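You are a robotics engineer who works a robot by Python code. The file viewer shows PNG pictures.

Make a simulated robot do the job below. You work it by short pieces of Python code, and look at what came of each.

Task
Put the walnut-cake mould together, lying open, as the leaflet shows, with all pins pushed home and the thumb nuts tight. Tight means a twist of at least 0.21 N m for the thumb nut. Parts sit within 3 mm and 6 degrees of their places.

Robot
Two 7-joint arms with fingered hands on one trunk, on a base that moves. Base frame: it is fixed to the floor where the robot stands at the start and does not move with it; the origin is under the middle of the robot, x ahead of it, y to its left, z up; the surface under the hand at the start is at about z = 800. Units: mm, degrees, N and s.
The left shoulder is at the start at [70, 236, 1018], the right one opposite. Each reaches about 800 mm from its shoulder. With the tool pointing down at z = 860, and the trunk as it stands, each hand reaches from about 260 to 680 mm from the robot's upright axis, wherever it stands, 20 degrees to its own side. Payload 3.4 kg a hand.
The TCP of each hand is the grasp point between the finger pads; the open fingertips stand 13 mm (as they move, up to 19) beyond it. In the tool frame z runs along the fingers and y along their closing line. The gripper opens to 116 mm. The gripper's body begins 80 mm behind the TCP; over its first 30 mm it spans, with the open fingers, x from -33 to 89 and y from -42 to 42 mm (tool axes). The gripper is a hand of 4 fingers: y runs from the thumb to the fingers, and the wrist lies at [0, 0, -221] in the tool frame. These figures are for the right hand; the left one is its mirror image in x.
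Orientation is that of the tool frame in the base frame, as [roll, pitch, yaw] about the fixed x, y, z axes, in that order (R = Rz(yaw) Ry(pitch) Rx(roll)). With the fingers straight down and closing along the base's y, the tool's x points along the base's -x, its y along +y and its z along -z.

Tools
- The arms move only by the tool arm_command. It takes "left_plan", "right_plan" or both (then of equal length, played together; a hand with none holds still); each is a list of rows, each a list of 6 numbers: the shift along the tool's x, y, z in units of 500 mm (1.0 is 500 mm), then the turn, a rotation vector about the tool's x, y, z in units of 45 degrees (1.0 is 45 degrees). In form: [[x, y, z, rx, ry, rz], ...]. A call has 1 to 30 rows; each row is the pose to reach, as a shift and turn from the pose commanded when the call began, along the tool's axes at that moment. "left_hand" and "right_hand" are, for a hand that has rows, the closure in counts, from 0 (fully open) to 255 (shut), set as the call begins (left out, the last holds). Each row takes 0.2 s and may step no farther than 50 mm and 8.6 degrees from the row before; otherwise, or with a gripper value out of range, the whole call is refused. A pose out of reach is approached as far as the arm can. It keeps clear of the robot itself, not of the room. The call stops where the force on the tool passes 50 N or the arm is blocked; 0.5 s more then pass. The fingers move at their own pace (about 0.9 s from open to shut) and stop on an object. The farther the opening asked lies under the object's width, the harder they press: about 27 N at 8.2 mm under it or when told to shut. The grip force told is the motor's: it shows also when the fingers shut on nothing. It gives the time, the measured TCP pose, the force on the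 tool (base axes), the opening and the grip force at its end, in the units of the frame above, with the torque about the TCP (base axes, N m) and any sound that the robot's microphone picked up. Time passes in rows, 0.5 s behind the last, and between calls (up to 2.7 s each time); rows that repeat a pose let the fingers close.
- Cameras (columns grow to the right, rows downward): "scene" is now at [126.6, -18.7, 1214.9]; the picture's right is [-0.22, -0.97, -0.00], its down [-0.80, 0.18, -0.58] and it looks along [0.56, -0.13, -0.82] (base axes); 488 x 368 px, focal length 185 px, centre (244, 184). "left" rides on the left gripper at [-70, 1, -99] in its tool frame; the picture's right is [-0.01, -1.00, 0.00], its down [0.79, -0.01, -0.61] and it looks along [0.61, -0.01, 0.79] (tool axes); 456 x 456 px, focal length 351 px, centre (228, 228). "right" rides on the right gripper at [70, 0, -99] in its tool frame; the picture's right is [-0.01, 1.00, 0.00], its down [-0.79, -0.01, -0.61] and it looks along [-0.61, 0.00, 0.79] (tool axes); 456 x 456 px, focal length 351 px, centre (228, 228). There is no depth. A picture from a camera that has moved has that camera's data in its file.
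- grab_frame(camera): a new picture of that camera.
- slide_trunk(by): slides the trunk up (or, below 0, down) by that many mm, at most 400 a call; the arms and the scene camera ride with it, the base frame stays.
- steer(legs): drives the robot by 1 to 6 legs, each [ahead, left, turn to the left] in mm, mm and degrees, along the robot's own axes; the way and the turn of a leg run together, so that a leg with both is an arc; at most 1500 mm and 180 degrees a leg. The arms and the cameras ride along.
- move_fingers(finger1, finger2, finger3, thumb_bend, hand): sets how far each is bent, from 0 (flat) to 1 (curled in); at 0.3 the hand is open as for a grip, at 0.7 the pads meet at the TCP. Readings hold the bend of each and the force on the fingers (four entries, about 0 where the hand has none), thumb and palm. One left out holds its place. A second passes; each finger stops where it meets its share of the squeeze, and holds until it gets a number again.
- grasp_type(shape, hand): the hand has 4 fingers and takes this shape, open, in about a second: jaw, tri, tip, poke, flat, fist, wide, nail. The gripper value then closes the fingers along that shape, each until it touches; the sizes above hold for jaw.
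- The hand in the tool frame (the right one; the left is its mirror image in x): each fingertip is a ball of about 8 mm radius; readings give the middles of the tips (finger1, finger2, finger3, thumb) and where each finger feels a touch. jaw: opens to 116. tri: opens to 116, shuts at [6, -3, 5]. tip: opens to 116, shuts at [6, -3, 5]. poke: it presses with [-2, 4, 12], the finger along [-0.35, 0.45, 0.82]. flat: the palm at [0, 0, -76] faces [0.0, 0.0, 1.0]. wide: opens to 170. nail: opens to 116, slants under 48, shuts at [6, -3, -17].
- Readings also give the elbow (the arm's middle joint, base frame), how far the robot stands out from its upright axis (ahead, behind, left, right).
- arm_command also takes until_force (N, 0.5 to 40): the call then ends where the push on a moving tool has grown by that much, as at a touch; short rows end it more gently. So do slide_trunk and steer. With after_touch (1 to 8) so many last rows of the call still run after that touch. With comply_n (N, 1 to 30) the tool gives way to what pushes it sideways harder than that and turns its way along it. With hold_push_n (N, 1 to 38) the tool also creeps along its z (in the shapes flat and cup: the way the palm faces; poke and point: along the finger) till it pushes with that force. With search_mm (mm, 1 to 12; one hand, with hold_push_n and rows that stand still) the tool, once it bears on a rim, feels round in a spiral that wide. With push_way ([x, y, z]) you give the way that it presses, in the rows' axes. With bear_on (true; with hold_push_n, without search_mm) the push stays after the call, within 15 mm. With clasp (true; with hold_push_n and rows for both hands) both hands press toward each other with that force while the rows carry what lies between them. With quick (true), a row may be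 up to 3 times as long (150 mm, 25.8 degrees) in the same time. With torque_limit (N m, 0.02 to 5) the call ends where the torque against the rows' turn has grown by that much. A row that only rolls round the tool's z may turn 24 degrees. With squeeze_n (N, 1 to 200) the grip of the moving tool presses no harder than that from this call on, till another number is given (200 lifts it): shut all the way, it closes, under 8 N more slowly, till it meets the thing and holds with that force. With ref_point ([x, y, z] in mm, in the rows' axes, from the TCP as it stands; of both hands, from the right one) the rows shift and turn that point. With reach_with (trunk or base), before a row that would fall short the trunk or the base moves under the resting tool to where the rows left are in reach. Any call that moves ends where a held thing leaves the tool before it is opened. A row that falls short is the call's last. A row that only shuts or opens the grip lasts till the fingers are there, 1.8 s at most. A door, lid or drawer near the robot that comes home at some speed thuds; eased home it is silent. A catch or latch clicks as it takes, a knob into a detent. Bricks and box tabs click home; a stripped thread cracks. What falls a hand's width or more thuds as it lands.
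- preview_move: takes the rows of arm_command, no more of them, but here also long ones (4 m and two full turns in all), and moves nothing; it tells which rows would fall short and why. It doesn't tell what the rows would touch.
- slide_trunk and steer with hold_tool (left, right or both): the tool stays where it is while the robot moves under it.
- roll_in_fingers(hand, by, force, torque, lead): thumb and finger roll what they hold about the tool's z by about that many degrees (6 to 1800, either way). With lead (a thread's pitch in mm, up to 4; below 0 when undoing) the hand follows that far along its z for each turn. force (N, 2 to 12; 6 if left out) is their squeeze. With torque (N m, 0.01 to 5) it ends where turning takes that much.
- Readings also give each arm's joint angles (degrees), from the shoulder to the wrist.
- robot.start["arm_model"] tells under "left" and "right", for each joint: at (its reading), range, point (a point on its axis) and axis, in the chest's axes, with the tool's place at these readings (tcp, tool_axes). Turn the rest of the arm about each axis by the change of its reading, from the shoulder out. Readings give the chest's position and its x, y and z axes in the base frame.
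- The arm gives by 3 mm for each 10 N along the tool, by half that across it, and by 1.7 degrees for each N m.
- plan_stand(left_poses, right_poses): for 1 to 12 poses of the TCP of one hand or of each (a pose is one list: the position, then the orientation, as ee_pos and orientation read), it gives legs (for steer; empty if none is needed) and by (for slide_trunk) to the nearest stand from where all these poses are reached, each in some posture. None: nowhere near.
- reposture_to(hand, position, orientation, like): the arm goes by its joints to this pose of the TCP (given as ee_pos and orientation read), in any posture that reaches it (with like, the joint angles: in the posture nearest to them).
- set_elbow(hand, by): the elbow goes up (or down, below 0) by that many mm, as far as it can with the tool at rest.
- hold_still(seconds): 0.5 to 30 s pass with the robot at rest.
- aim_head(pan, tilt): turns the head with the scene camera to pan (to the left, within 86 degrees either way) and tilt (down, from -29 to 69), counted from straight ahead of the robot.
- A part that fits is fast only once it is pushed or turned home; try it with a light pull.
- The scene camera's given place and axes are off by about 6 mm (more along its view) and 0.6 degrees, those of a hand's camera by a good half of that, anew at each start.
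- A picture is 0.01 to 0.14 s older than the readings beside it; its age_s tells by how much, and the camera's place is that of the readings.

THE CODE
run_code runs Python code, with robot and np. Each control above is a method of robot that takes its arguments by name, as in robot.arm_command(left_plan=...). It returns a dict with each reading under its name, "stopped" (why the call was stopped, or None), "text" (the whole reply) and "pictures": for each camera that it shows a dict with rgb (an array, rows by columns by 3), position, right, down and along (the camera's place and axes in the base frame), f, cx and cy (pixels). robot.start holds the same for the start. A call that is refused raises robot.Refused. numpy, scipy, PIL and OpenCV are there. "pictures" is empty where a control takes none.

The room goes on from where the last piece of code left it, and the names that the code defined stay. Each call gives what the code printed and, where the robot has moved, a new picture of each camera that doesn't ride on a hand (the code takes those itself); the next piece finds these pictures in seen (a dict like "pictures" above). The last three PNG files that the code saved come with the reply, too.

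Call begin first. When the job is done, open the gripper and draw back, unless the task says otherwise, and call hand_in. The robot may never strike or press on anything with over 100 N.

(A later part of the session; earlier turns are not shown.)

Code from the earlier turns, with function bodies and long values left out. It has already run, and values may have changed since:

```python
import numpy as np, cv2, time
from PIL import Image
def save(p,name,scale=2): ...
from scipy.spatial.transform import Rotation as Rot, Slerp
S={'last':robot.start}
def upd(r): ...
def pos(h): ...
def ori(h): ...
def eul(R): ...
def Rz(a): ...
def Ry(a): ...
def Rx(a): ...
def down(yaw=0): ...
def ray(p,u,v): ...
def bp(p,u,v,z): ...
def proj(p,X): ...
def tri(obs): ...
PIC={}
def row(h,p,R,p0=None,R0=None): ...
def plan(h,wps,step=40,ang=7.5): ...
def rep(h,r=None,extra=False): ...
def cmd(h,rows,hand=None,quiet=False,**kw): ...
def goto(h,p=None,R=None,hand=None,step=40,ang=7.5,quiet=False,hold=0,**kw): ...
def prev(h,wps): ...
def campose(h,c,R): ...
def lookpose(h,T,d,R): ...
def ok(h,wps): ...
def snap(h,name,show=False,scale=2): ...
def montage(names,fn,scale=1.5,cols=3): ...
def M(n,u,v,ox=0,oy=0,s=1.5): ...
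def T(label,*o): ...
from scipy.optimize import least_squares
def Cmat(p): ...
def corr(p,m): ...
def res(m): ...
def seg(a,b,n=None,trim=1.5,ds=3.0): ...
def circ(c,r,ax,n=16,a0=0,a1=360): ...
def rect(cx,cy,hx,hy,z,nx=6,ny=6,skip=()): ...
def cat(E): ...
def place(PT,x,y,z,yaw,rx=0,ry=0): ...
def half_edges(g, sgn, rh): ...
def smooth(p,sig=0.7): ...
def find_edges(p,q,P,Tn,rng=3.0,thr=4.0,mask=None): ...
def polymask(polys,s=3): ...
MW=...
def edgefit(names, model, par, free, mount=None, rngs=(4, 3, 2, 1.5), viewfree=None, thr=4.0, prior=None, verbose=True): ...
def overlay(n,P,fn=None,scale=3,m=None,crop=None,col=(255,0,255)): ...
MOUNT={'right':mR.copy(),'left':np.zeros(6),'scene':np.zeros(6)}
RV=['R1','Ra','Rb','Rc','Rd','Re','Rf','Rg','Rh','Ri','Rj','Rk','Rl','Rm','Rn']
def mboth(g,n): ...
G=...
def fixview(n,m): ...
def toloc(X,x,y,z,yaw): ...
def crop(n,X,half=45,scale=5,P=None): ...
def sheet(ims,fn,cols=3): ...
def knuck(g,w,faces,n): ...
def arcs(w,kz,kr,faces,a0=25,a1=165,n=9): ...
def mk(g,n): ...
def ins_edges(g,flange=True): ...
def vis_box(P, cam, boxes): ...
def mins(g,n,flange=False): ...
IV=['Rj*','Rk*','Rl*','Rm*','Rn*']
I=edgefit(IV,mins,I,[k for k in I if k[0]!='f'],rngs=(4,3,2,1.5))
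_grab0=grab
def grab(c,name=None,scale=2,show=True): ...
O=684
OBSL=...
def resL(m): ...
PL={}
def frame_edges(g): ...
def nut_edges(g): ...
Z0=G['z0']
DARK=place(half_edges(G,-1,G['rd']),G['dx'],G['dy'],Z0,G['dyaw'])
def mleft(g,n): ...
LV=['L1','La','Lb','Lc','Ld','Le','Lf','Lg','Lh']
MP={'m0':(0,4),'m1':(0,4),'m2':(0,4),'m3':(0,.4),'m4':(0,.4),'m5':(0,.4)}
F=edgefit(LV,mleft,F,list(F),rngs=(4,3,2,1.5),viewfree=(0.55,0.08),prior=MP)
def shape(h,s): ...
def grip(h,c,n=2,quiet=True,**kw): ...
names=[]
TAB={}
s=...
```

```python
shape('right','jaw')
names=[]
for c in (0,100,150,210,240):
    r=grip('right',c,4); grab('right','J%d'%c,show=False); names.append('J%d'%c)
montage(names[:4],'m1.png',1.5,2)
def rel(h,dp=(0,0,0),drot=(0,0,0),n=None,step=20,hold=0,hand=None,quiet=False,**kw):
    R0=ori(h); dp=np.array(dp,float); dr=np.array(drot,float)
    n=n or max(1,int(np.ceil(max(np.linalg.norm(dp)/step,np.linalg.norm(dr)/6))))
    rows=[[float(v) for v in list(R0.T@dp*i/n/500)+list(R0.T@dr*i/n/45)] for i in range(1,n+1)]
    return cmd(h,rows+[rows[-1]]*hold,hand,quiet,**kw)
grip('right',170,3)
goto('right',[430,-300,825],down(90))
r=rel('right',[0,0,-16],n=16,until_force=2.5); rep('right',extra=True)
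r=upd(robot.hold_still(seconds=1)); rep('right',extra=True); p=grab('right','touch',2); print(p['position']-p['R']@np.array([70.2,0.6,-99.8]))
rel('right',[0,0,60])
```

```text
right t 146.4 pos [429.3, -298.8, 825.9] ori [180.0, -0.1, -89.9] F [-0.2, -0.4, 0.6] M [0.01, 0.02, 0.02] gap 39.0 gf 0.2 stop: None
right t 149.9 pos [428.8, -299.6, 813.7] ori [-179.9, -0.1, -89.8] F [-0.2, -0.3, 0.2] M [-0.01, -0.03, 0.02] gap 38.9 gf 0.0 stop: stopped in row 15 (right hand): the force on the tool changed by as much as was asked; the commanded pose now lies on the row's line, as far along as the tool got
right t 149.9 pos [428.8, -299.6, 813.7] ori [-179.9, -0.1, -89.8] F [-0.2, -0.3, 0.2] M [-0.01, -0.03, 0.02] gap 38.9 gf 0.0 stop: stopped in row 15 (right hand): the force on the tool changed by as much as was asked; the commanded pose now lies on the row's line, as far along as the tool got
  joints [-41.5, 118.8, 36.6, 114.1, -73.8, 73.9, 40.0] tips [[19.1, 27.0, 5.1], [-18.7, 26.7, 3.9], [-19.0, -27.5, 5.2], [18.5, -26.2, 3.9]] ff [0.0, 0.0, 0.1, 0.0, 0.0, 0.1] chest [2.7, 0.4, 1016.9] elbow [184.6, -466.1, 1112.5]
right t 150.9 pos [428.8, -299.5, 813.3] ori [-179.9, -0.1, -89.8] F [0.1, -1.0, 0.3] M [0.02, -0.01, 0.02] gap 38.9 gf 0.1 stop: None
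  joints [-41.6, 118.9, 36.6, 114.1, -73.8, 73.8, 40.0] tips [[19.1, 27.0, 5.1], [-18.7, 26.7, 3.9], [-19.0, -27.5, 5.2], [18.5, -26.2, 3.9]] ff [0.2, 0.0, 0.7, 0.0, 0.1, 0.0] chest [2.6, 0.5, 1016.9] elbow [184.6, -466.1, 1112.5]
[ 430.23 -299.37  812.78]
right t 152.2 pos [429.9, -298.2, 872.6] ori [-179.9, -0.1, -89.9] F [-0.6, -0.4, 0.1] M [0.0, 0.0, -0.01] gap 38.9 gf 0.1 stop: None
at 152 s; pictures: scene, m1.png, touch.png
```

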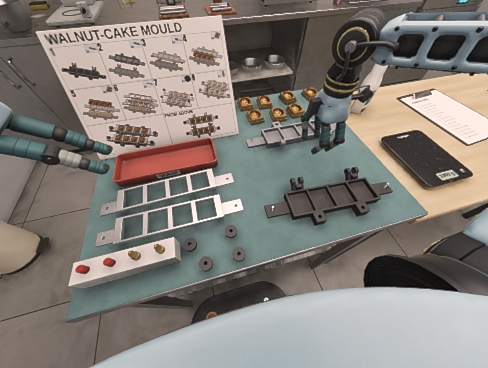

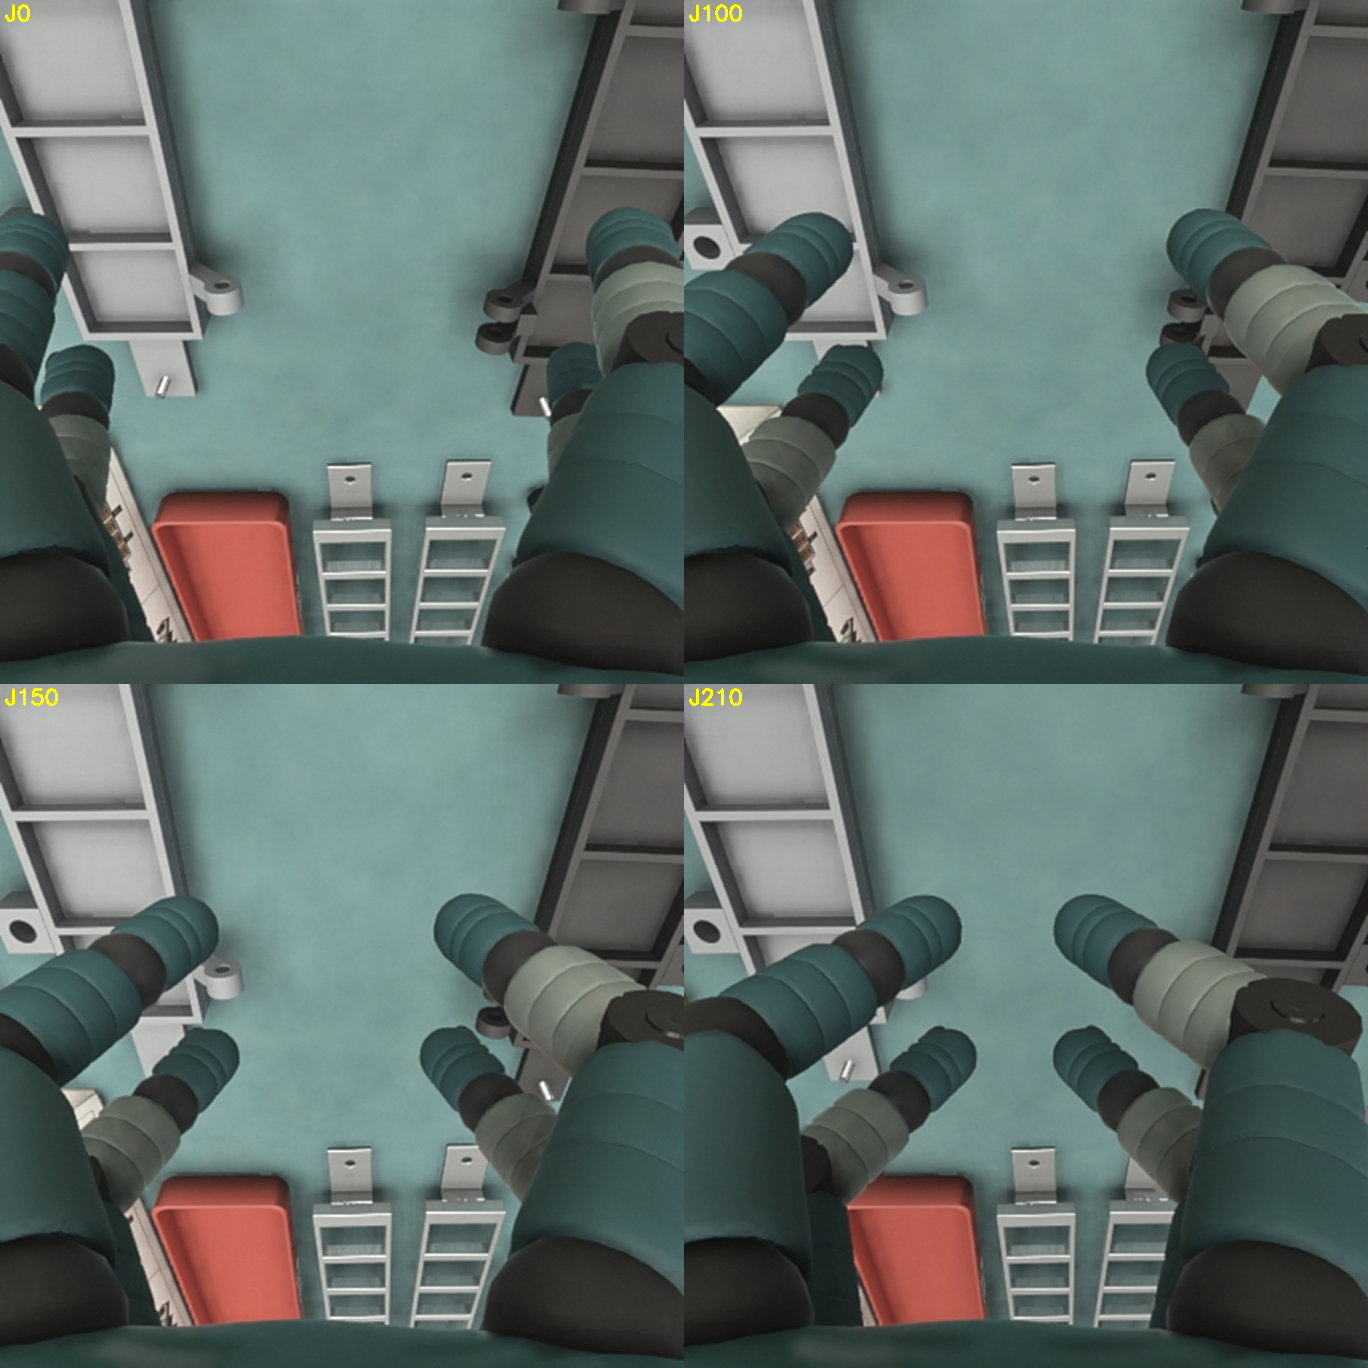

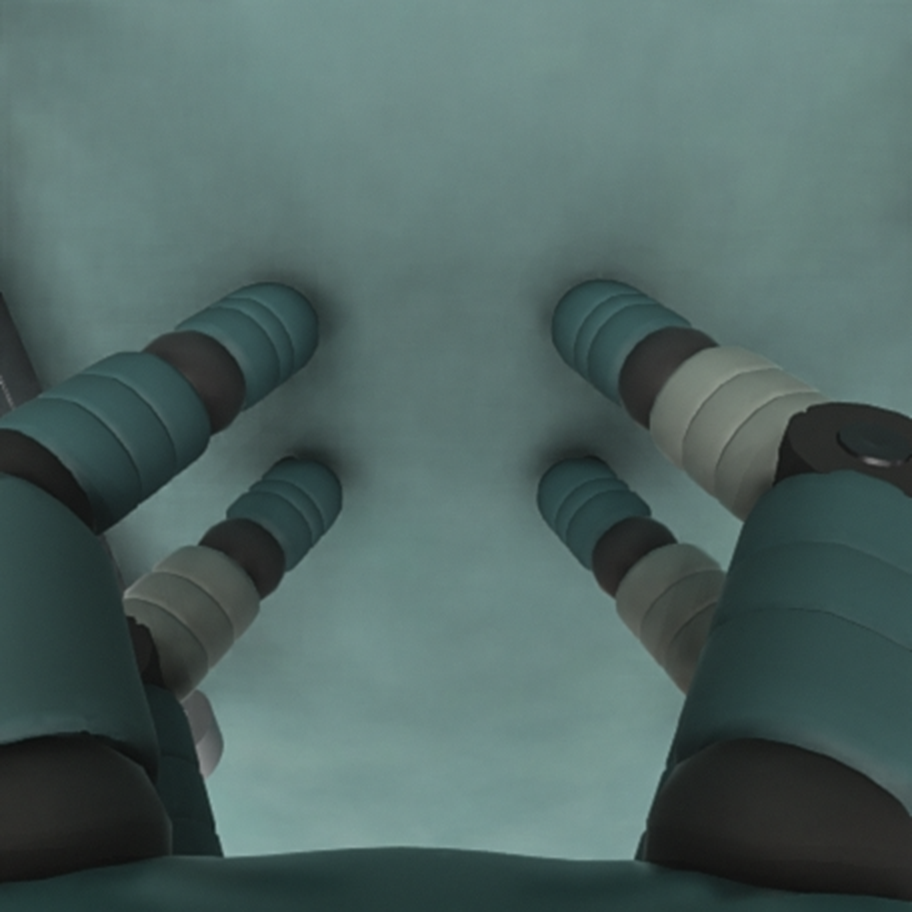

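```python
G['z0']=800.2; Z0=800.2
G=edgefit(RV,mboth,G,['a','b','rd','rl','lz','dx','dy','dyaw','lx','ly','lyaw']+['m%d'%i for i in range(6)],rngs=(2.5,2,1.5),viewfree=(0.55,0.08),prior=MP)
MOUNT['right']=np.array([G['m%d'%i] for i in range(6)])
for n,v in zip(RV,G['_views']): fixview(n,MOUNT['right']+v)
DARK=place(half_edges(G,-1,G['rd']),G['dx'],G['dy'],Z0,G['dyaw'])
F=edgefit(LV,mleft,F,[k for k in F if k[0]!='_'],rngs=(2.5,2,1.5),viewfree=(0.55,0.08),prior=MP)
MOUNT['left']=np.array([F['m%d'%i] for i in range(6)])
for n,v in zip(LV,F['_views']): fixview(n,MOUNT['left']+v)
I=edgefit(IV,mins,I,[k for k in I if k[0] not in 'f_'],rngs=(2,1.5))
# nominal (given) mounts in the tool frame, averaged
NOM={}
for h,V in (('right',RV),('left',LV+['leaf0','leaf1','leaf2','leaf3','leaf4'])):
    t=np.mean([PIC[n]['R'].T@(PIC[n]['position']-PIC[n]['tcp']) for n in V],0)
    Rm=Rot.from_matrix([PIC[n]['R'].T@Cmat(PIC[n]) for n in V]).mean().as_matrix()
    NOM[h]=(t,Rm); print(h,t,eul(Rm))
def toolcam(h):
    t,Rm=NOM[h]; p=dict(position=t,right=Rm[:,0],down=Rm[:,1],along=Rm[:,2],f=351.2,cx=228.,cy=228.)
    return corr(p,MOUNT[h])
tc=toolcam('right'); print(tc)
def bpx(q,u,v,x):
    d=ray(q,u,v); return q['position']+d*(x-q['position'][0])/d[0]
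for n,ox,oy,pts in [('J0',0,0,[(627,246),(632,270),(675,340)]),('J100',684,0,[(1203,246),(1243,280),(1370,340),(815,246),(768,284)]),('J150',0,684,[(471,930),(523,966),(670,1018),(183,930),(128,968)]),('J210',684,684,[(1090,930),(1145,966),(1298,1010),(925,930),(868,968),(715,1040)])]:
    print(n,[bpx(tc,(u-ox)/1.5,(v-oy)/1.5,19).round(1) for u,v in pts])
print([bpx(tc,u/1.5,v/1.5,19).round(1) for u,v in [(40,620),(570,620)]])
```

```text
fit: n 4167 med 0.15 rms 0.32 {'a': 25.12, 'b': 28.64, 'rd': 4.21, 'rl': 5.96, 'lz': 20.3, 'dx': 292.88, 'dy': -288.8, 'dyaw': -3.08, 'lx': 538.73, 'ly': -309.57, 'lyaw': 0.08, 'm0': 3.38, 'm1': -2.46, 'm2': -1.54, 'm3': -0.29, 'm4': -0.02, 'm5': -0.12}
fit: n 4637 med 0.16 rms 0.3 {'fW': 29.59, 'fL': 117.81, 'fH': 23.13, 'wb': 25.8, 'wa': 22.29, 'fe': 166.88, 'few': 15.8, 'fez': 2.11, 'fs': 151.98, 'fr': 3.76, 'nh': 12.26, 'nr': 13.72, 'nri': 3.29, 'bx': 262.84, 'by': 177.7, 'byaw': 0.09, 'bW': 20.15, 'bL': 92.7, 'bH': 38.48, 'f0x': 337.96, 'f0y': 95.17, 'f0a': 0.08, 'f1x': 419.48, 'f1y': 98.04, 'f1a': 1.89, 'n0x': 269.83, 'n0y': 61.07, 'n1x': 274.89, 'n1y': -30.26, 'n2x': 222.87, 'n2y': 34.29, 'n3x': 223.17, 'n3y': -34.91, 'm0': -0.14, 'm1': -1.24, 'm2': 0.46, 'm3': -0.12, 'm4': -0.13, 'm5': -0.29}
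fit: n 1331 med 0.16 rms 0.29 {'ia': 20.33, 'ib': 23.8, 'ih': 21.54, 'ea': 18.07, 'eb': 21.56, 'x0': 652.62, 'y0': -203.91, 'a0': 4.3, 'x1': 643.05, 'y1': -285.25, 'a1': -4.93, 'x2': 648.84, 'y2': -354.41, 'a2': 2.06, 'x3': 643.34, 'y3': -451.66, 'a3': 3.17, 'x4': 737.63, 'y4': -191.94, 'a4': 0.33, 'x5': 728.45, 'y5': -264.28, 'a5': -3.43, 'x6': 734.42, 'y6': -360.16, 'a6': 8.3, 'x7': 732.18, 'y7': -455.62, 'a7': 7.74}
right [ 70.21   0.56 -99.87] [-37.35   0.01  90.54]
left [-70.12   0.14 -99.08] [-37.36   0.01 -90.52]
{'position': array([ 73.07,   3.96, -99.61]), 'right': array([-0.01,  1.  ,  0.  ]), 'down': array([-0.79, -0.01, -0.61]), 'along': array([-0.61, -0.01,  0.79]), 'f': 351.2, 'cx': 228.0, 'cy': 228.0}
J0 [array([19. , 65.5,  4.2]), array([19. , 62.1, -6.2]), array([ 19. ,  59.2, -29.5])]
J100 [array([19. , 42.1,  4.5]), array([19. , 46.2, -9.9]), array([ 19. ,  61. , -29.5]), array([ 19. , -43.4,   5.7]), array([ 19. , -47.5, -10.3])]
J150 [array([19. , 31.7,  4.7]), array([ 19. ,  38.9, -10.6]), array([ 19. ,  59.2, -27.8]), array([ 19. , -31.8,   5.6]), array([ 19. , -38.8, -10.4])]
J210 [array([19. , 17.4,  4.9]), array([ 19. ,  26.8, -10.4]), array([ 19. ,  50.7, -25.4]), array([ 19. , -18.9,   5.4]), array([ 19. , -27.7, -10.5]), array([ 19. , -47.5, -32.8])]
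[array([ 19. , -26.8, -74.9]), array([ 19. ,  26.2, -75. ])]
at 152 s; pictures: none, as the robot has not moved
```

```python
def cg(gap): return int(round(np.clip(255*(1-gap/116),0,255)))
FY=[5,8,18,31.7,43,66,94]; FD=[(16,-10),(19,-10),(27,-10.4),(39,-10.5),(47,-10),(62,-10),(82,-24)]; FM=[(39,-27),(42,-27),(50,-28),(59,-29),(61,-30),(60,-31),(66,-42)]
def finger_balls(tips):
    B=[]
    for x,y,z in tips:
        s=np.sign(y) if y else 1; ay=abs(y); x=19*np.sign(x)
        d=[np.interp(ay,FY,[f[i] for f in FD]) for i in (0,1)]; m=[np.interp(ay,FY,[f[i] for f in FM]) for i in (0,1)]
        ch=[(ay,z,8),(d[0],d[1],8.5),(m[0],m[1],11.5),(27,-75,14.5)]
        for a,b in zip(ch[:-1],ch[1:]):
            for t in np.linspace(0,1,8):
                yy,zz,rr=np.array(a)*(1-t)+np.array(b)*t; B.append((x,s*yy,zz,rr))
    return np.array(B)
def fmask(h,tips,grow=1.2):
    q=toolcam(h); m=np.ones((456,456),np.uint8); m[420:]=0
    for x,y,z,r in finger_balls(tips):
        c=np.array([x,y,z]); d=c-q['position']; L=np.linalg.norm(d); d/=L
        e1=np.cross(d,[0,1,0]); e1/=np.linalg.norm(e1); e2=np.cross(d,e1); th=np.linspace(0,6.283,20)
        rr=(r+grow)/np.sqrt(max(1e-3,1-((r+grow)/L)**2))
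        pts=c+rr*(np.cos(th)[:,None]*e1+np.sin(th)[:,None]*e2)
        if ((pts-q['position'])@q['along']).min()<3: continue
        cv2.fillConvexPoly(m,np.clip(proj(q,pts),-2000,2000).astype(np.int32),0)
    return m
def grab(c,name=None,scale=2,show=True):
    p=_grab0(c,name,scale,show); p['cam']=c
    if c!='scene':
        p['tips']=np.array(S['last'][c+'_fingertips']); p['mask']=MW[c] if S['last'][c+'_shape']=='wide' else fmask(c,p['tips'])
        # fuse the two independent pose readings
        t,Rm=NOM[c]; Rc=Cmat(p)@Rm.T
        Rf=Rot.from_matrix([Rc,p['R']]).mean(weights=[0.7,0.3]).as_matrix()
        tf=0.55*(p['position']-Rf@t)+0.45*p['tcp']
        p['tcp']=tf; p['R']=Rf; p['position']=tf+Rf@t; p['right'],p['down'],p['along']=(Rf@Rm).T
    return p
PTD=half_edges(G,-1,G['rd']); PTL=half_edges(G,1,G['rl'])
PTD=cat([PTD]+arcs(52,31.5,8.75,[60.5,68.5,81.5,89.5],10,150,6)); PTL=cat([PTL]+arcs(-52,31.5,8.75,[69,81],45,180,6))
KEYS=['x','y','z','yaw','rx','ry']
def fitobjs(names,objs,rngs=(4,3,2,1.5),viewfree=None,verbose=True,thr=4.0):
    # objs: {tag:(PT,pose6,sig6)}; sig 0 = fixed
    par={};free=[];pri={}
    for t,(PT,p0,sg) in objs.items():
        for k,v,s in zip(KEYS,p0,sg):
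            par[t+k]=float(v)
            if s>0: free.append(t+k); pri[t+k]=(float(v),s)
    def model(g,n): return cat([place(PT,*[g[t+k] for k in KEYS]) for t,(PT,_,_) in objs.items()])
    model.static=True
    g=edgefit(names,model,par,free,rngs=rngs,viewfree=viewfree,prior=pri,verbose=False,thr=thr)
    out={t:np.array([g[t+k] for k in KEYS]) for t in objs}
    if verbose: print('fit n',g['_n'],'med %.2f'%g['_med'],{t:v.round(2).tolist() for t,v in out.items()})
    out['_P']=model(g,0)[0]; out['_views']=g['_views']; out['_n']=g['_n']; out['_med']=g['_med']
    return out
def TT(p6):
    X=np.eye(4); X[:3,:3]=Rz(p6[3])@Ry(p6[5])@Rx(p6[4]); X[:3,3]=p6[:3]; return X
def P6(X):
    e=eul(X[:3,:3]); return np.array([*X[:3,3],e[2],e[0],e[1]])
def HT(R,p):
    X=np.eye(4); X[:3,:3]=R; X[:3,3]=p; return X
inv=np.linalg.inv
dark=np.array([G['dx'],G['dy'],Z0,G['dyaw'],0,0]); lid=np.array([G['lx'],G['ly'],Z0,G['lyaw'],0,0])
print(ok('right',[([lid[0],lid[1],880],down(90)),([lid[0],lid[1],816],down(90))]))
goto('right',[lid[0],lid[1],875],down(90),hand=cg(88))
goto('right',[lid[0],lid[1],816.5],down(90),step=15,until_force=5)
p=snap('right','g1')
o=fitobjs(['g1'],{'L':(PTL,lid,[3,3,3,1,1,1])}); print(p['tcp'])
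im=overlay('g1',o['_P'],None,2); m=cv2.resize(p['mask'],None,fx=2,fy=2); im[m==0]=im[m==0]//2+40; Image.fromarray(im).save('o1.png')
```

```text
every row is in reach
right t 153.5 pos [537.3, -312.4, 875.6] ori [180.0, -0.1, -89.8] F [0.1, -0.8, 0.0] M [-0.01, 0.0, 0.02] gap 87.7 gf 0.1 stop: None
right t 156.6 pos [539.4, -308.7, 821.7] ori [179.8, -0.3, -89.5] F [-0.3, -0.8, 0.4] M [-0.03, 0.01, 0.03] gap 87.7 gf 0.0 stop: stopped in row 4 (right hand): the force on the tool changed by as much as was asked; the commanded pose now lies on the row's line, as far along as the tool got
fit n 19 med 0.17 {'L': [538.28, -324.09, 815.78, -0.27, -5.09, 0.01]}
[ 539.27 -308.87  821.06]
at 157 s; pictures: scene, o1.png
```

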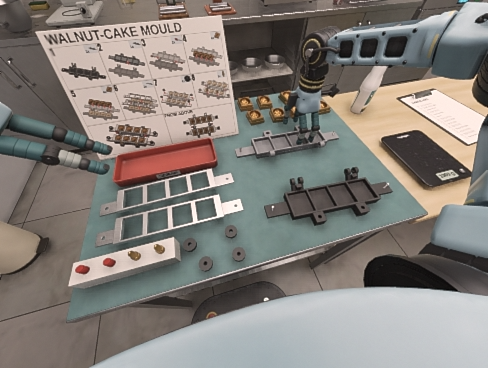

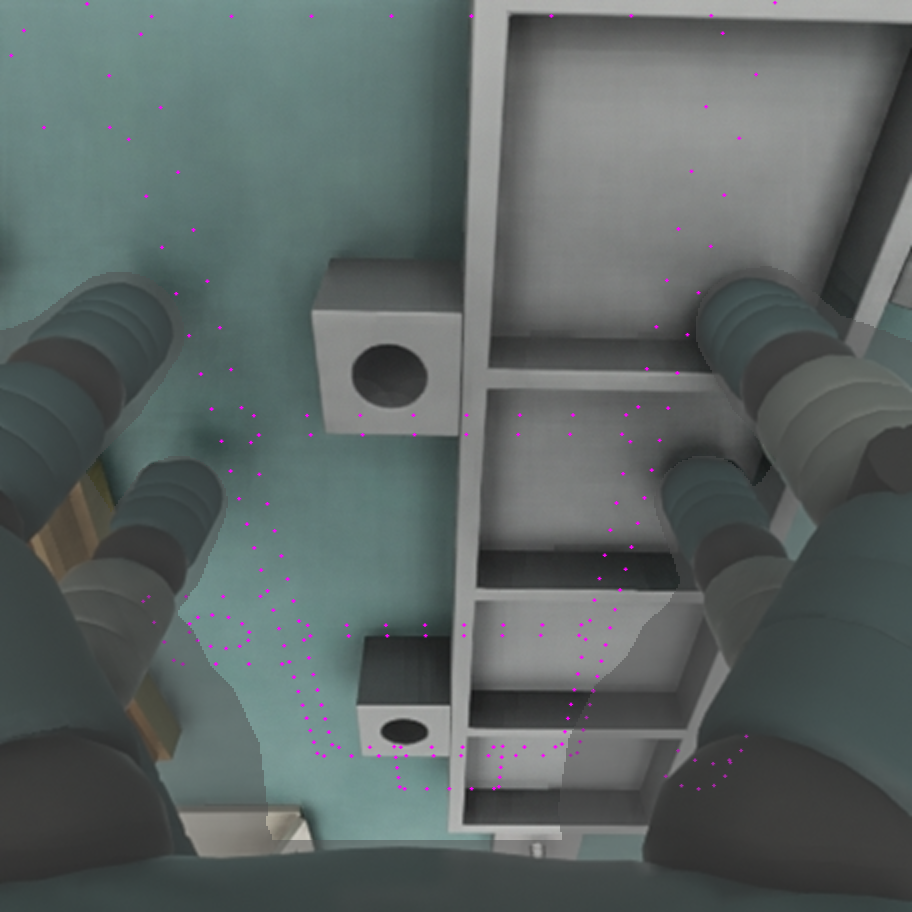

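```python
print(S['last']['text'])
r=rel('right',[0,0,80],step=15)
p=snap('right','g2',show=True)
goto('right',[560,-300,985],Ry(-37.7)@down(180),hand=0)
shape('right','wide')
p=snap('right','g3',show=True,scale=3)
```

```text
t: 157.2
left_ee_pos: [352.6, 220.7, 999.2]
left_orientation: [179.9, 0.3, -179.6]
left_wrist_force: [-0.2, -0.4, 0.2]
left_mean force: [0.28, -0.14, 0.09]
left_moment: [0.0, 0.01, -0.01]
left_finger_gap: 169.5
left_finger_force: 0.1
left_shape: wide
left_bend: [0.0, 0.0, 0.0, 0.0]
left_finger forces: [0.0, 0.0, 0.1, 0.0, 0.0, 0.1]
left_fingertips: [[-19.0, 94.0, -13.0], [19.3, 94.3, -13.0], [18.7, -94.4, -13.0], [-19.1, -94.5, -13.6]]
left_joint angles: [139.4, 60.4, -104.7, 118.7, -55.5, 103.5, -30.1]
left_elbow: [176.3, 460.4, 1135.0]
right_ee_pos: [539.6, -308.5, 821.5]
right_orientation: [179.8, 0.4, -89.9]
right_wrist_force: [0.6, -2.8, 1.5]
right_mean force: [0.49, -1.98, 0.9]
right_moment: [-0.01, 0.1, 0.16]
right_finger_gap: 87.7
right_finger_force: 0.0
right_shape: jaw
right_bend: [0.4, 0.4, 0.4, 0.4]
right_finger forces: [3.5, 0.1, 0.0, 0.0, 0.0, 0.0]
right_fingertips: [[19.6, 52.7, 5.5], [-19.0, 51.9, 4.0], [-19.4, -51.9, 4.8], [19.3, -51.6, 5.2]]
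right_touch: [[15.3, 53.8, 5.9], -, -, -]
right_joint angles: [-55.8, 137.3, 42.3, 81.7, -61.0, 72.9, 24.0]
right_elbow: [257.4, -405.7, 1120.7]
trunk travel left (down, up): [-525.0, 415.0]
robot x, y, heading: [-3.0, -1.5, 0.0]
stands out: [609.0, 263.0, 528.0, 483.0]
chest position: [2.5, -1.1, 1018.0]
chest axes: [[1.0, -0.0001, -0.0024], [0.0001, 1.0, 0.0005], [0.0024, -0.0005, 1.0]]
head pan, tilt: [-15.1, 55.0]
right t 158.9 pos [540.9, -306.7, 902.3] ori [-180.0, 0.4, -90.2] F [-0.3, -0.1, 0.8] M [0.0, 0.01, 0.01] gap 87.8 gf 0.0 stop: None
right t 162.5 pos [560.0, -299.7, 983.7] ori [179.7, -37.7, 0.3] F [-0.1, 0.7, 0.5] M [-0.01, 0.03, 0.0] gap 115.7 gf 0.0 stop: None
at 164 s; pictures: scene, g2.png, g3.png
```

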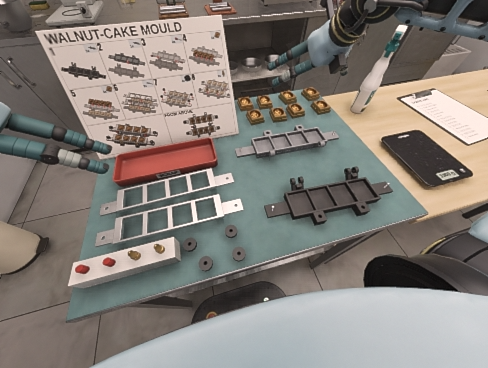

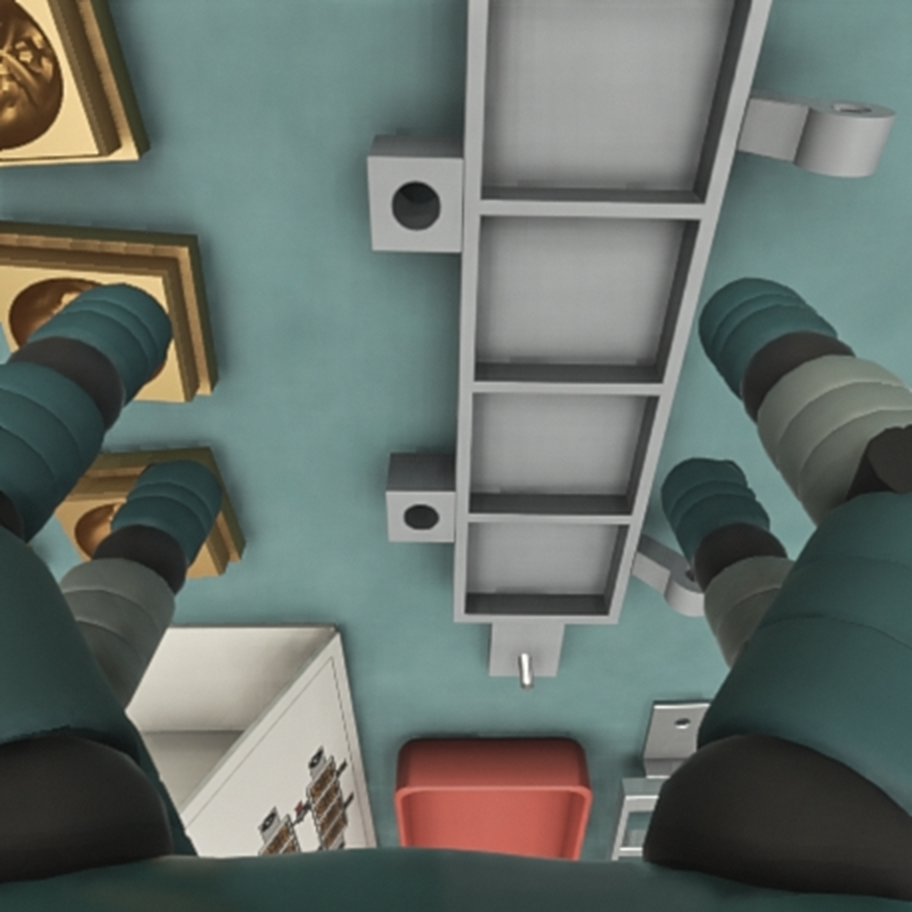

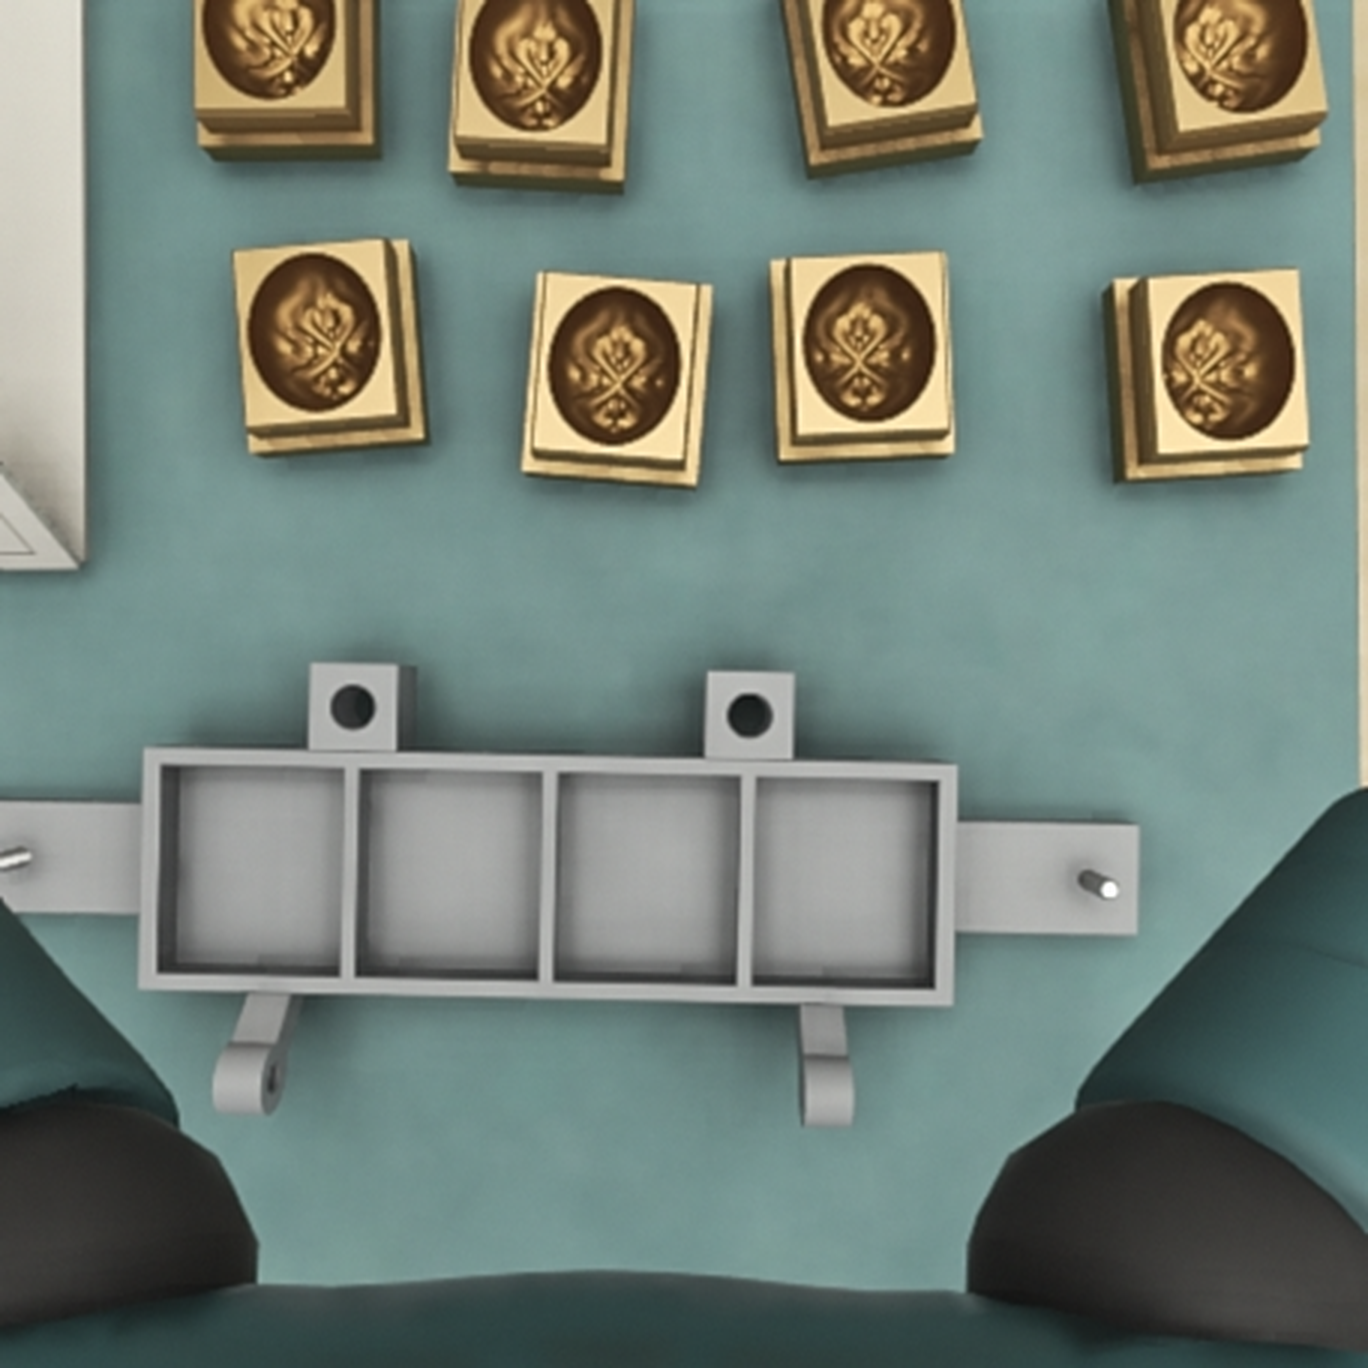

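```python
q=corr(PIC['g3'],MOUNT['right'])
a=bp(q,352/3,707/3,Z0+20.3); b=bp(q,749/3,715/3,Z0+20.3); print(a,b,np.linalg.norm(a-b))
yaw=np.degrees(np.arctan2(-(a-b)[0],(a-b)[1])); c=(a+b)/2-Rz(yaw)@[45,0,0]
o=fitobjs(['g3','g2'],{'L':(PTL,[c[0],c[1],Z0,yaw,0,0],[3,3,0,1,0,0])},viewfree=(0.45,0.07)); lid=o['L']
print(o['_views'])
def hover_check(h,name,PT,pose,sig=(3,3,0,1.5,0,0),minn=40,maxmed=0.45):
    p=snap(h,name); o=fitobjs([name],{'O':(PT,pose,sig)},rngs=(6,4,2.5,1.5),viewfree=(0.45,0.07))
    q=corr(p,MOUNT[h]); uv=proj(q,o['_P']); ins=(uv>3).all(1)&(uv<452).all(1); 
    vis=p['mask'][uv[ins,1].astype(int),uv[ins,0].astype(int)].sum()
    good=o['_n']>=minn and o['_med']<maxmed and o['_n']>0.5*vis
    print('  hover',name,'good' if good else 'BAD','n',o['_n'],'of',vis,'shift',(o['O']-pose).round(2))
    return good,o
shape('right','jaw')
R=down(90+lid[3])
goto('right',[lid[0],lid[1],880],R,hand=cg(88))
good,o=hover_check('right','g4',PTL,lid)
overlay('g4',o['_P'],'o1.png',2)
```

```text
[ 552.1  -213.03  820.5 ] [ 549.32 -321.    820.5 ] 108.00427799620337
fit n 572 med 0.13 {'L': [504.99, -265.79, 800.2, -1.53, 0.0, 0.0]}
[[-0.19  0.31 -0.44 -0.04 -0.    0.  ]
 [-0.35  0.04 -0.54  0.1   0.02  0.02]]
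right t 168.1 pos [504.0, -266.3, 880.3] ori [179.8, 0.0, -91.5] F [0.2, -0.4, 0.0] M [-0.02, 0.02, 0.02] gap 86.6 gf 0.1 stop: None
fit n 238 med 0.15 {'O': [504.58, -265.95, 800.2, -1.45, 0.0, 0.0]}
  hover g4 good n 238 of 242 shift [-0.41 -0.16  0.    0.08  0.    0.  ]
at 169 s; pictures: scene, o1.png
```

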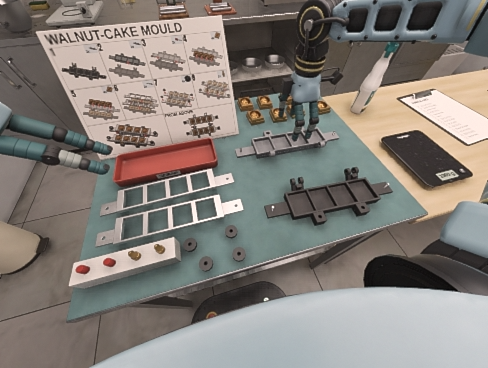

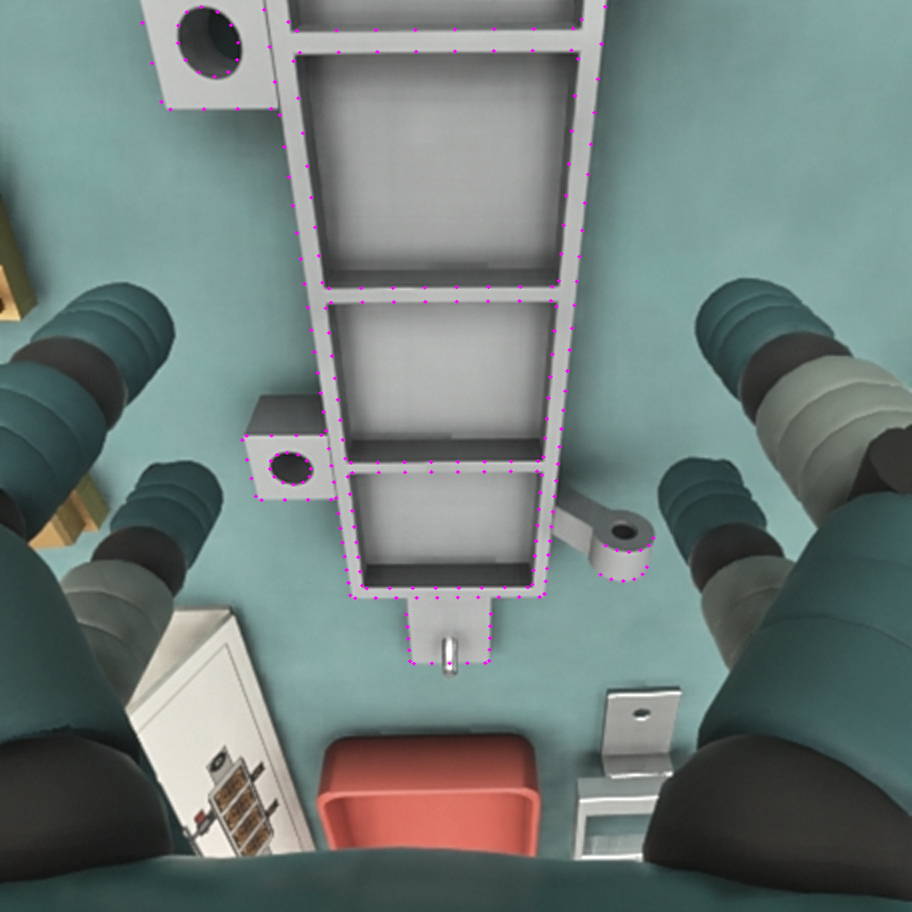

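```python
def rep(h,r=None,extra=False):
    r=r or S['last']
    print(h,'t',r['t'],'pos',r[h+'_ee_pos'],'ori',r[h+'_orientation'],'F',r.get(h+'_mean force',r[h+'_wrist_force']),'M',r[h+'_moment'],'gap',r[h+'_finger_gap'],'gf',r[h+'_finger_force'],'ff',r[h+'_finger forces'],('STOP: '+r['stopped']) if r['stopped'] else '')
    known=set(robot.start.keys())|{'left_mean force','right_mean force','left_touch','right_touch'}
    for line in r['text'].split('\n'):
        k=line.split(':')[0]
        if k not in known and line.strip() and not (r['stopped'] and r['stopped'] in line): print('   >',line)
    if extra: print('  joints',r[h+'_joint angles'],'tips',r[h+'_fingertips'],'touch',r.get(h+'_touch'),'elbow',r[h+'_elbow'])
lid=(lid+o['O'])/2
rel('right',np.array([lid[0],lid[1],816.5])-PIC['g4']['tcp'],step=10,until_force=4)
good,o=hover_check('right','g5',PTL,lid)
print(PIC['g5']['tcp'])
if good and not S['last']['stopped']:
    grip('right',255,5,quiet=False,squeeze_n=30); rep('right',extra=True)
    rel('right',[0,0,25],step=5,hold=3)
    p=snap('right','g6'); o=fitobjs(['g6'],{'L':(PTL,lid+[0,0,25,0,0,0],[3,3,3,2,2,2])},rngs=(8,5,3,1.5)); overlay('g6',o['_P'],'o1.png',2)
    LIDH=inv(HT(p['R'],p['tcp']))@TT(o['L']); print(P6(LIDH))
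```

```text
right t 171.8 pos [504.0, -265.7, 816.5] ori [179.8, 0.0, -91.4] F [0.3, -0.2, -0.7] M [0.01, 0.01, -0.03] gap 86.6 gf 0.0 ff [0.0, 0.0, 0.0, 0.0, 0.0, 0.0] 
   > right joints allow a turn about the tool's z of: [140.0, -210.0]
fit n 205 med 0.17 {'O': [503.88, -266.73, 800.2, -1.46, 0.0, 0.0]}
  hover g5 good n 205 of 216 shift [-0.91 -0.86  0.    0.04  0.    0.  ]
[ 503.35 -265.87  816.88]
right t 174.3 pos [504.2, -265.7, 816.3] ori [179.8, 0.1, -91.4] F [0.28, 0.3, 0.15] M [0.02, 0.09, 0.04] gap 58.8 gf 26.9 ff [24.4, 24.2, 23.8, 0.0, 26.5, 0.1] 
   > right joints allow a turn about the tool's z of: [140.0, -210.0]
right t 174.3 pos [504.2, -265.7, 816.3] ori [179.8, 0.1, -91.4] F [0.28, 0.3, 0.15] M [0.02, 0.09, 0.04] gap 58.8 gf 26.9 ff [24.4, 24.2, 23.8, 0.0, 26.5, 0.1] 
   > right joints allow a turn about the tool's z of: [140.0, -210.0]
  joints [-52.0, 136.6, 41.7, 94.7, -63.2, 70.0, 36.3] tips [[19.1, 37.5, 5.4], [-19.3, 38.0, 4.8], [-18.9, -39.2, 5.0], [19.3, -37.5, 4.6]] touch [[18.8, 33.2, 4.8], [-18.7, 32.4, 5.1], [-18.9, -32.6, 5.1], [19.1, -32.2, 3.8]] elbow [249.2, -408.9, 1132.2]
right t 176.0 pos [506.2, -265.2, 842.4] ori [179.8, 0.0, -91.5] F [0.0, 0.11, -6.59] M [0.0, -0.01, 0.02] gap 58.8 gf 27.0 ff [24.9, 24.4, 23.2, 0.0, 26.1, 0.0] 
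   > right joints allow a turn about the tool's z of: [140.0, -210.0]
fit n 178 med 0.22 {'L': [505.54, -266.64, 825.09, -1.64, -0.12, -0.12]}
[  0.59  -0.08  16.53 -89.87 179.85   0.36]
at 177 s; pictures: scene, o1.png
```

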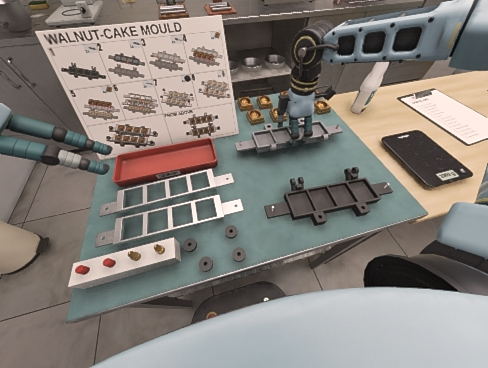

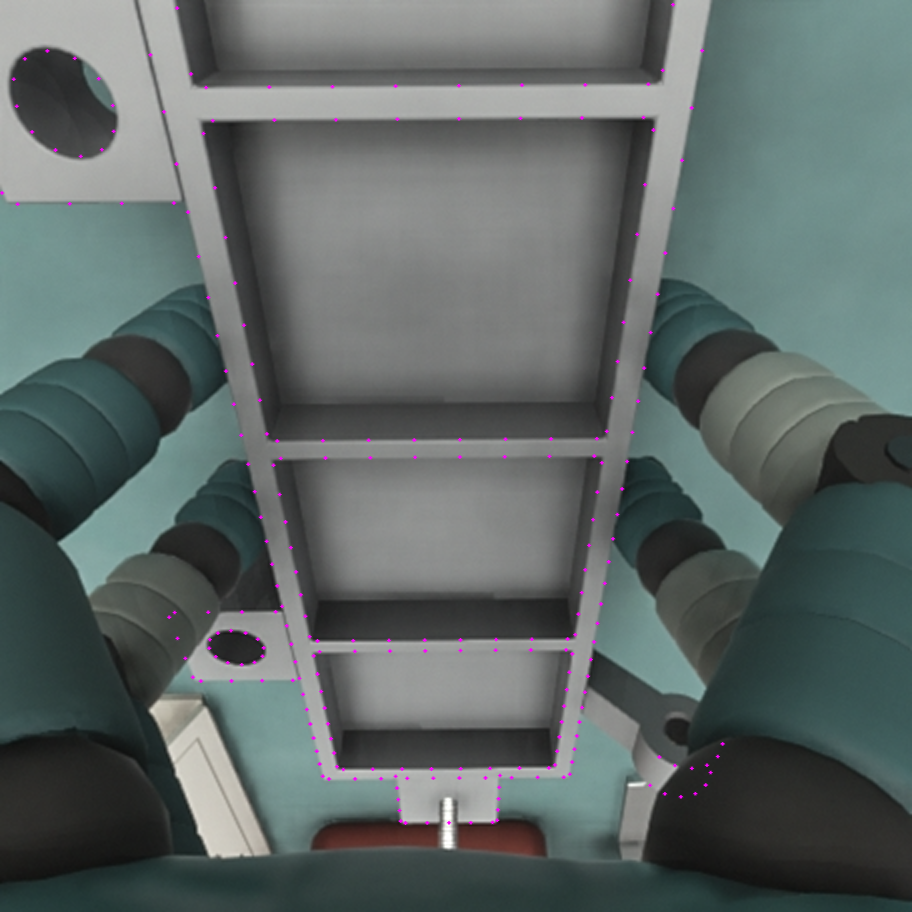

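```python
_rep=rep
def rep(h,r=None,extra=False):
    r=r or S['last']
    print(h,'t',r['t'],'pos',r[h+'_ee_pos'],'ori',r[h+'_orientation'],'F',r.get(h+'_mean force',r[h+'_wrist_force']),'M',r[h+'_moment'],'gap',r[h+'_finger_gap'],'gf',r[h+'_finger_force'],'ff',r[h+'_finger forces'],('STOP: '+r['stopped']) if r['stopped'] else '')
    known=set(robot.start.keys())|{'left_mean force','right_mean force','left_touch','right_touch'}
    for line in r['text'].split('\n'):
        k=line.split(':')[0]
        if k not in known and line.strip() and not (r['stopped'] and r['stopped'] in line) and (extra or 'joints allow' not in k): print('   >',line)
    if extra: print('  joints',r[h+'_joint angles'],'tips',r[h+'_fingertips'],'touch',r.get(h+'_touch'),'elbow',r[h+'_elbow'])
def Tr(x=0,y=0,z=0): return HT(np.eye(3),[x,y,z])
Xt=TT(dark)@Tr(104+28,0,12)@inv(LIDH); print(Xt[:3,3],eul(Xt[:3,:3]))
print(ok('left',[([400,0,960],down(45)),([400,-140,915],down(45))]))
goto('left',[400,0,960],down(45),quiet=True); goto('left',[385,-130,915],down(50))
good,o=hover_check('left','h0',PTD,dark)
if good:
    goto('right',Xt[:3,3],Xt[:3,:3],step=20)
    p=snap('left','h1'); pr=grab('right','h1r',show=False)
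    lid0=P6(HT(pr['R'],pr['tcp'])@LIDH)
    o=fitobjs(['h1'],{'D':(PTD,dark,[2,2,0,1,0,0]),'L':(PTL,lid0,[2,2,1,.4,.3,.3])},viewfree=(0.45,0.07))
    print(lid0,P6(inv(TT(o['D']))@TT(o['L'])))
    overlay('h1',o['_P'],'o1.png',3)
```

```text
[ 424.74 -295.35  828.74] [179.64   0.15 -92.96]
every row is in reach
left t 180.8 pos [386.3, -128.9, 917.6] ori [179.9, 0.0, -129.7] F [0.4, -0.4, 0.6] M [-0.02, -0.01, 0.0] gap 169.5 gf 0.1 ff [0.0, 0.0, 0.0, 0.0, 0.0, 0.0] 
fit n 297 med 0.10 {'O': [291.86, -288.44, 800.2, -3.07, 0.0, 0.0]}
  hover h0 good n 297 of 346 shift [-1.01  0.36  0.    0.01  0.    0.  ]
right t 183.0 pos [423.9, -296.4, 827.9] ori [179.7, 0.1, -92.8] F [-0.9, 0.0, -6.8] M [0.0, 0.01, -0.03] gap 58.7 gf 26.8 ff [25.3, 24.6, 23.4, 0.0, 26.4, 0.1] 
fit n 459 med 0.11 {'D': [291.97, -288.5, 800.2, -3.03, 0.0, 0.0], 'L': [423.29, -298.14, 810.95, -2.96, -0.2, -0.05]}
[ 423.4  -298.22  811.44   -2.95    0.     -0.12] [131.64  -2.68  10.75   0.07  -0.2   -0.05]
at 184 s; pictures: scene, o1.png
```

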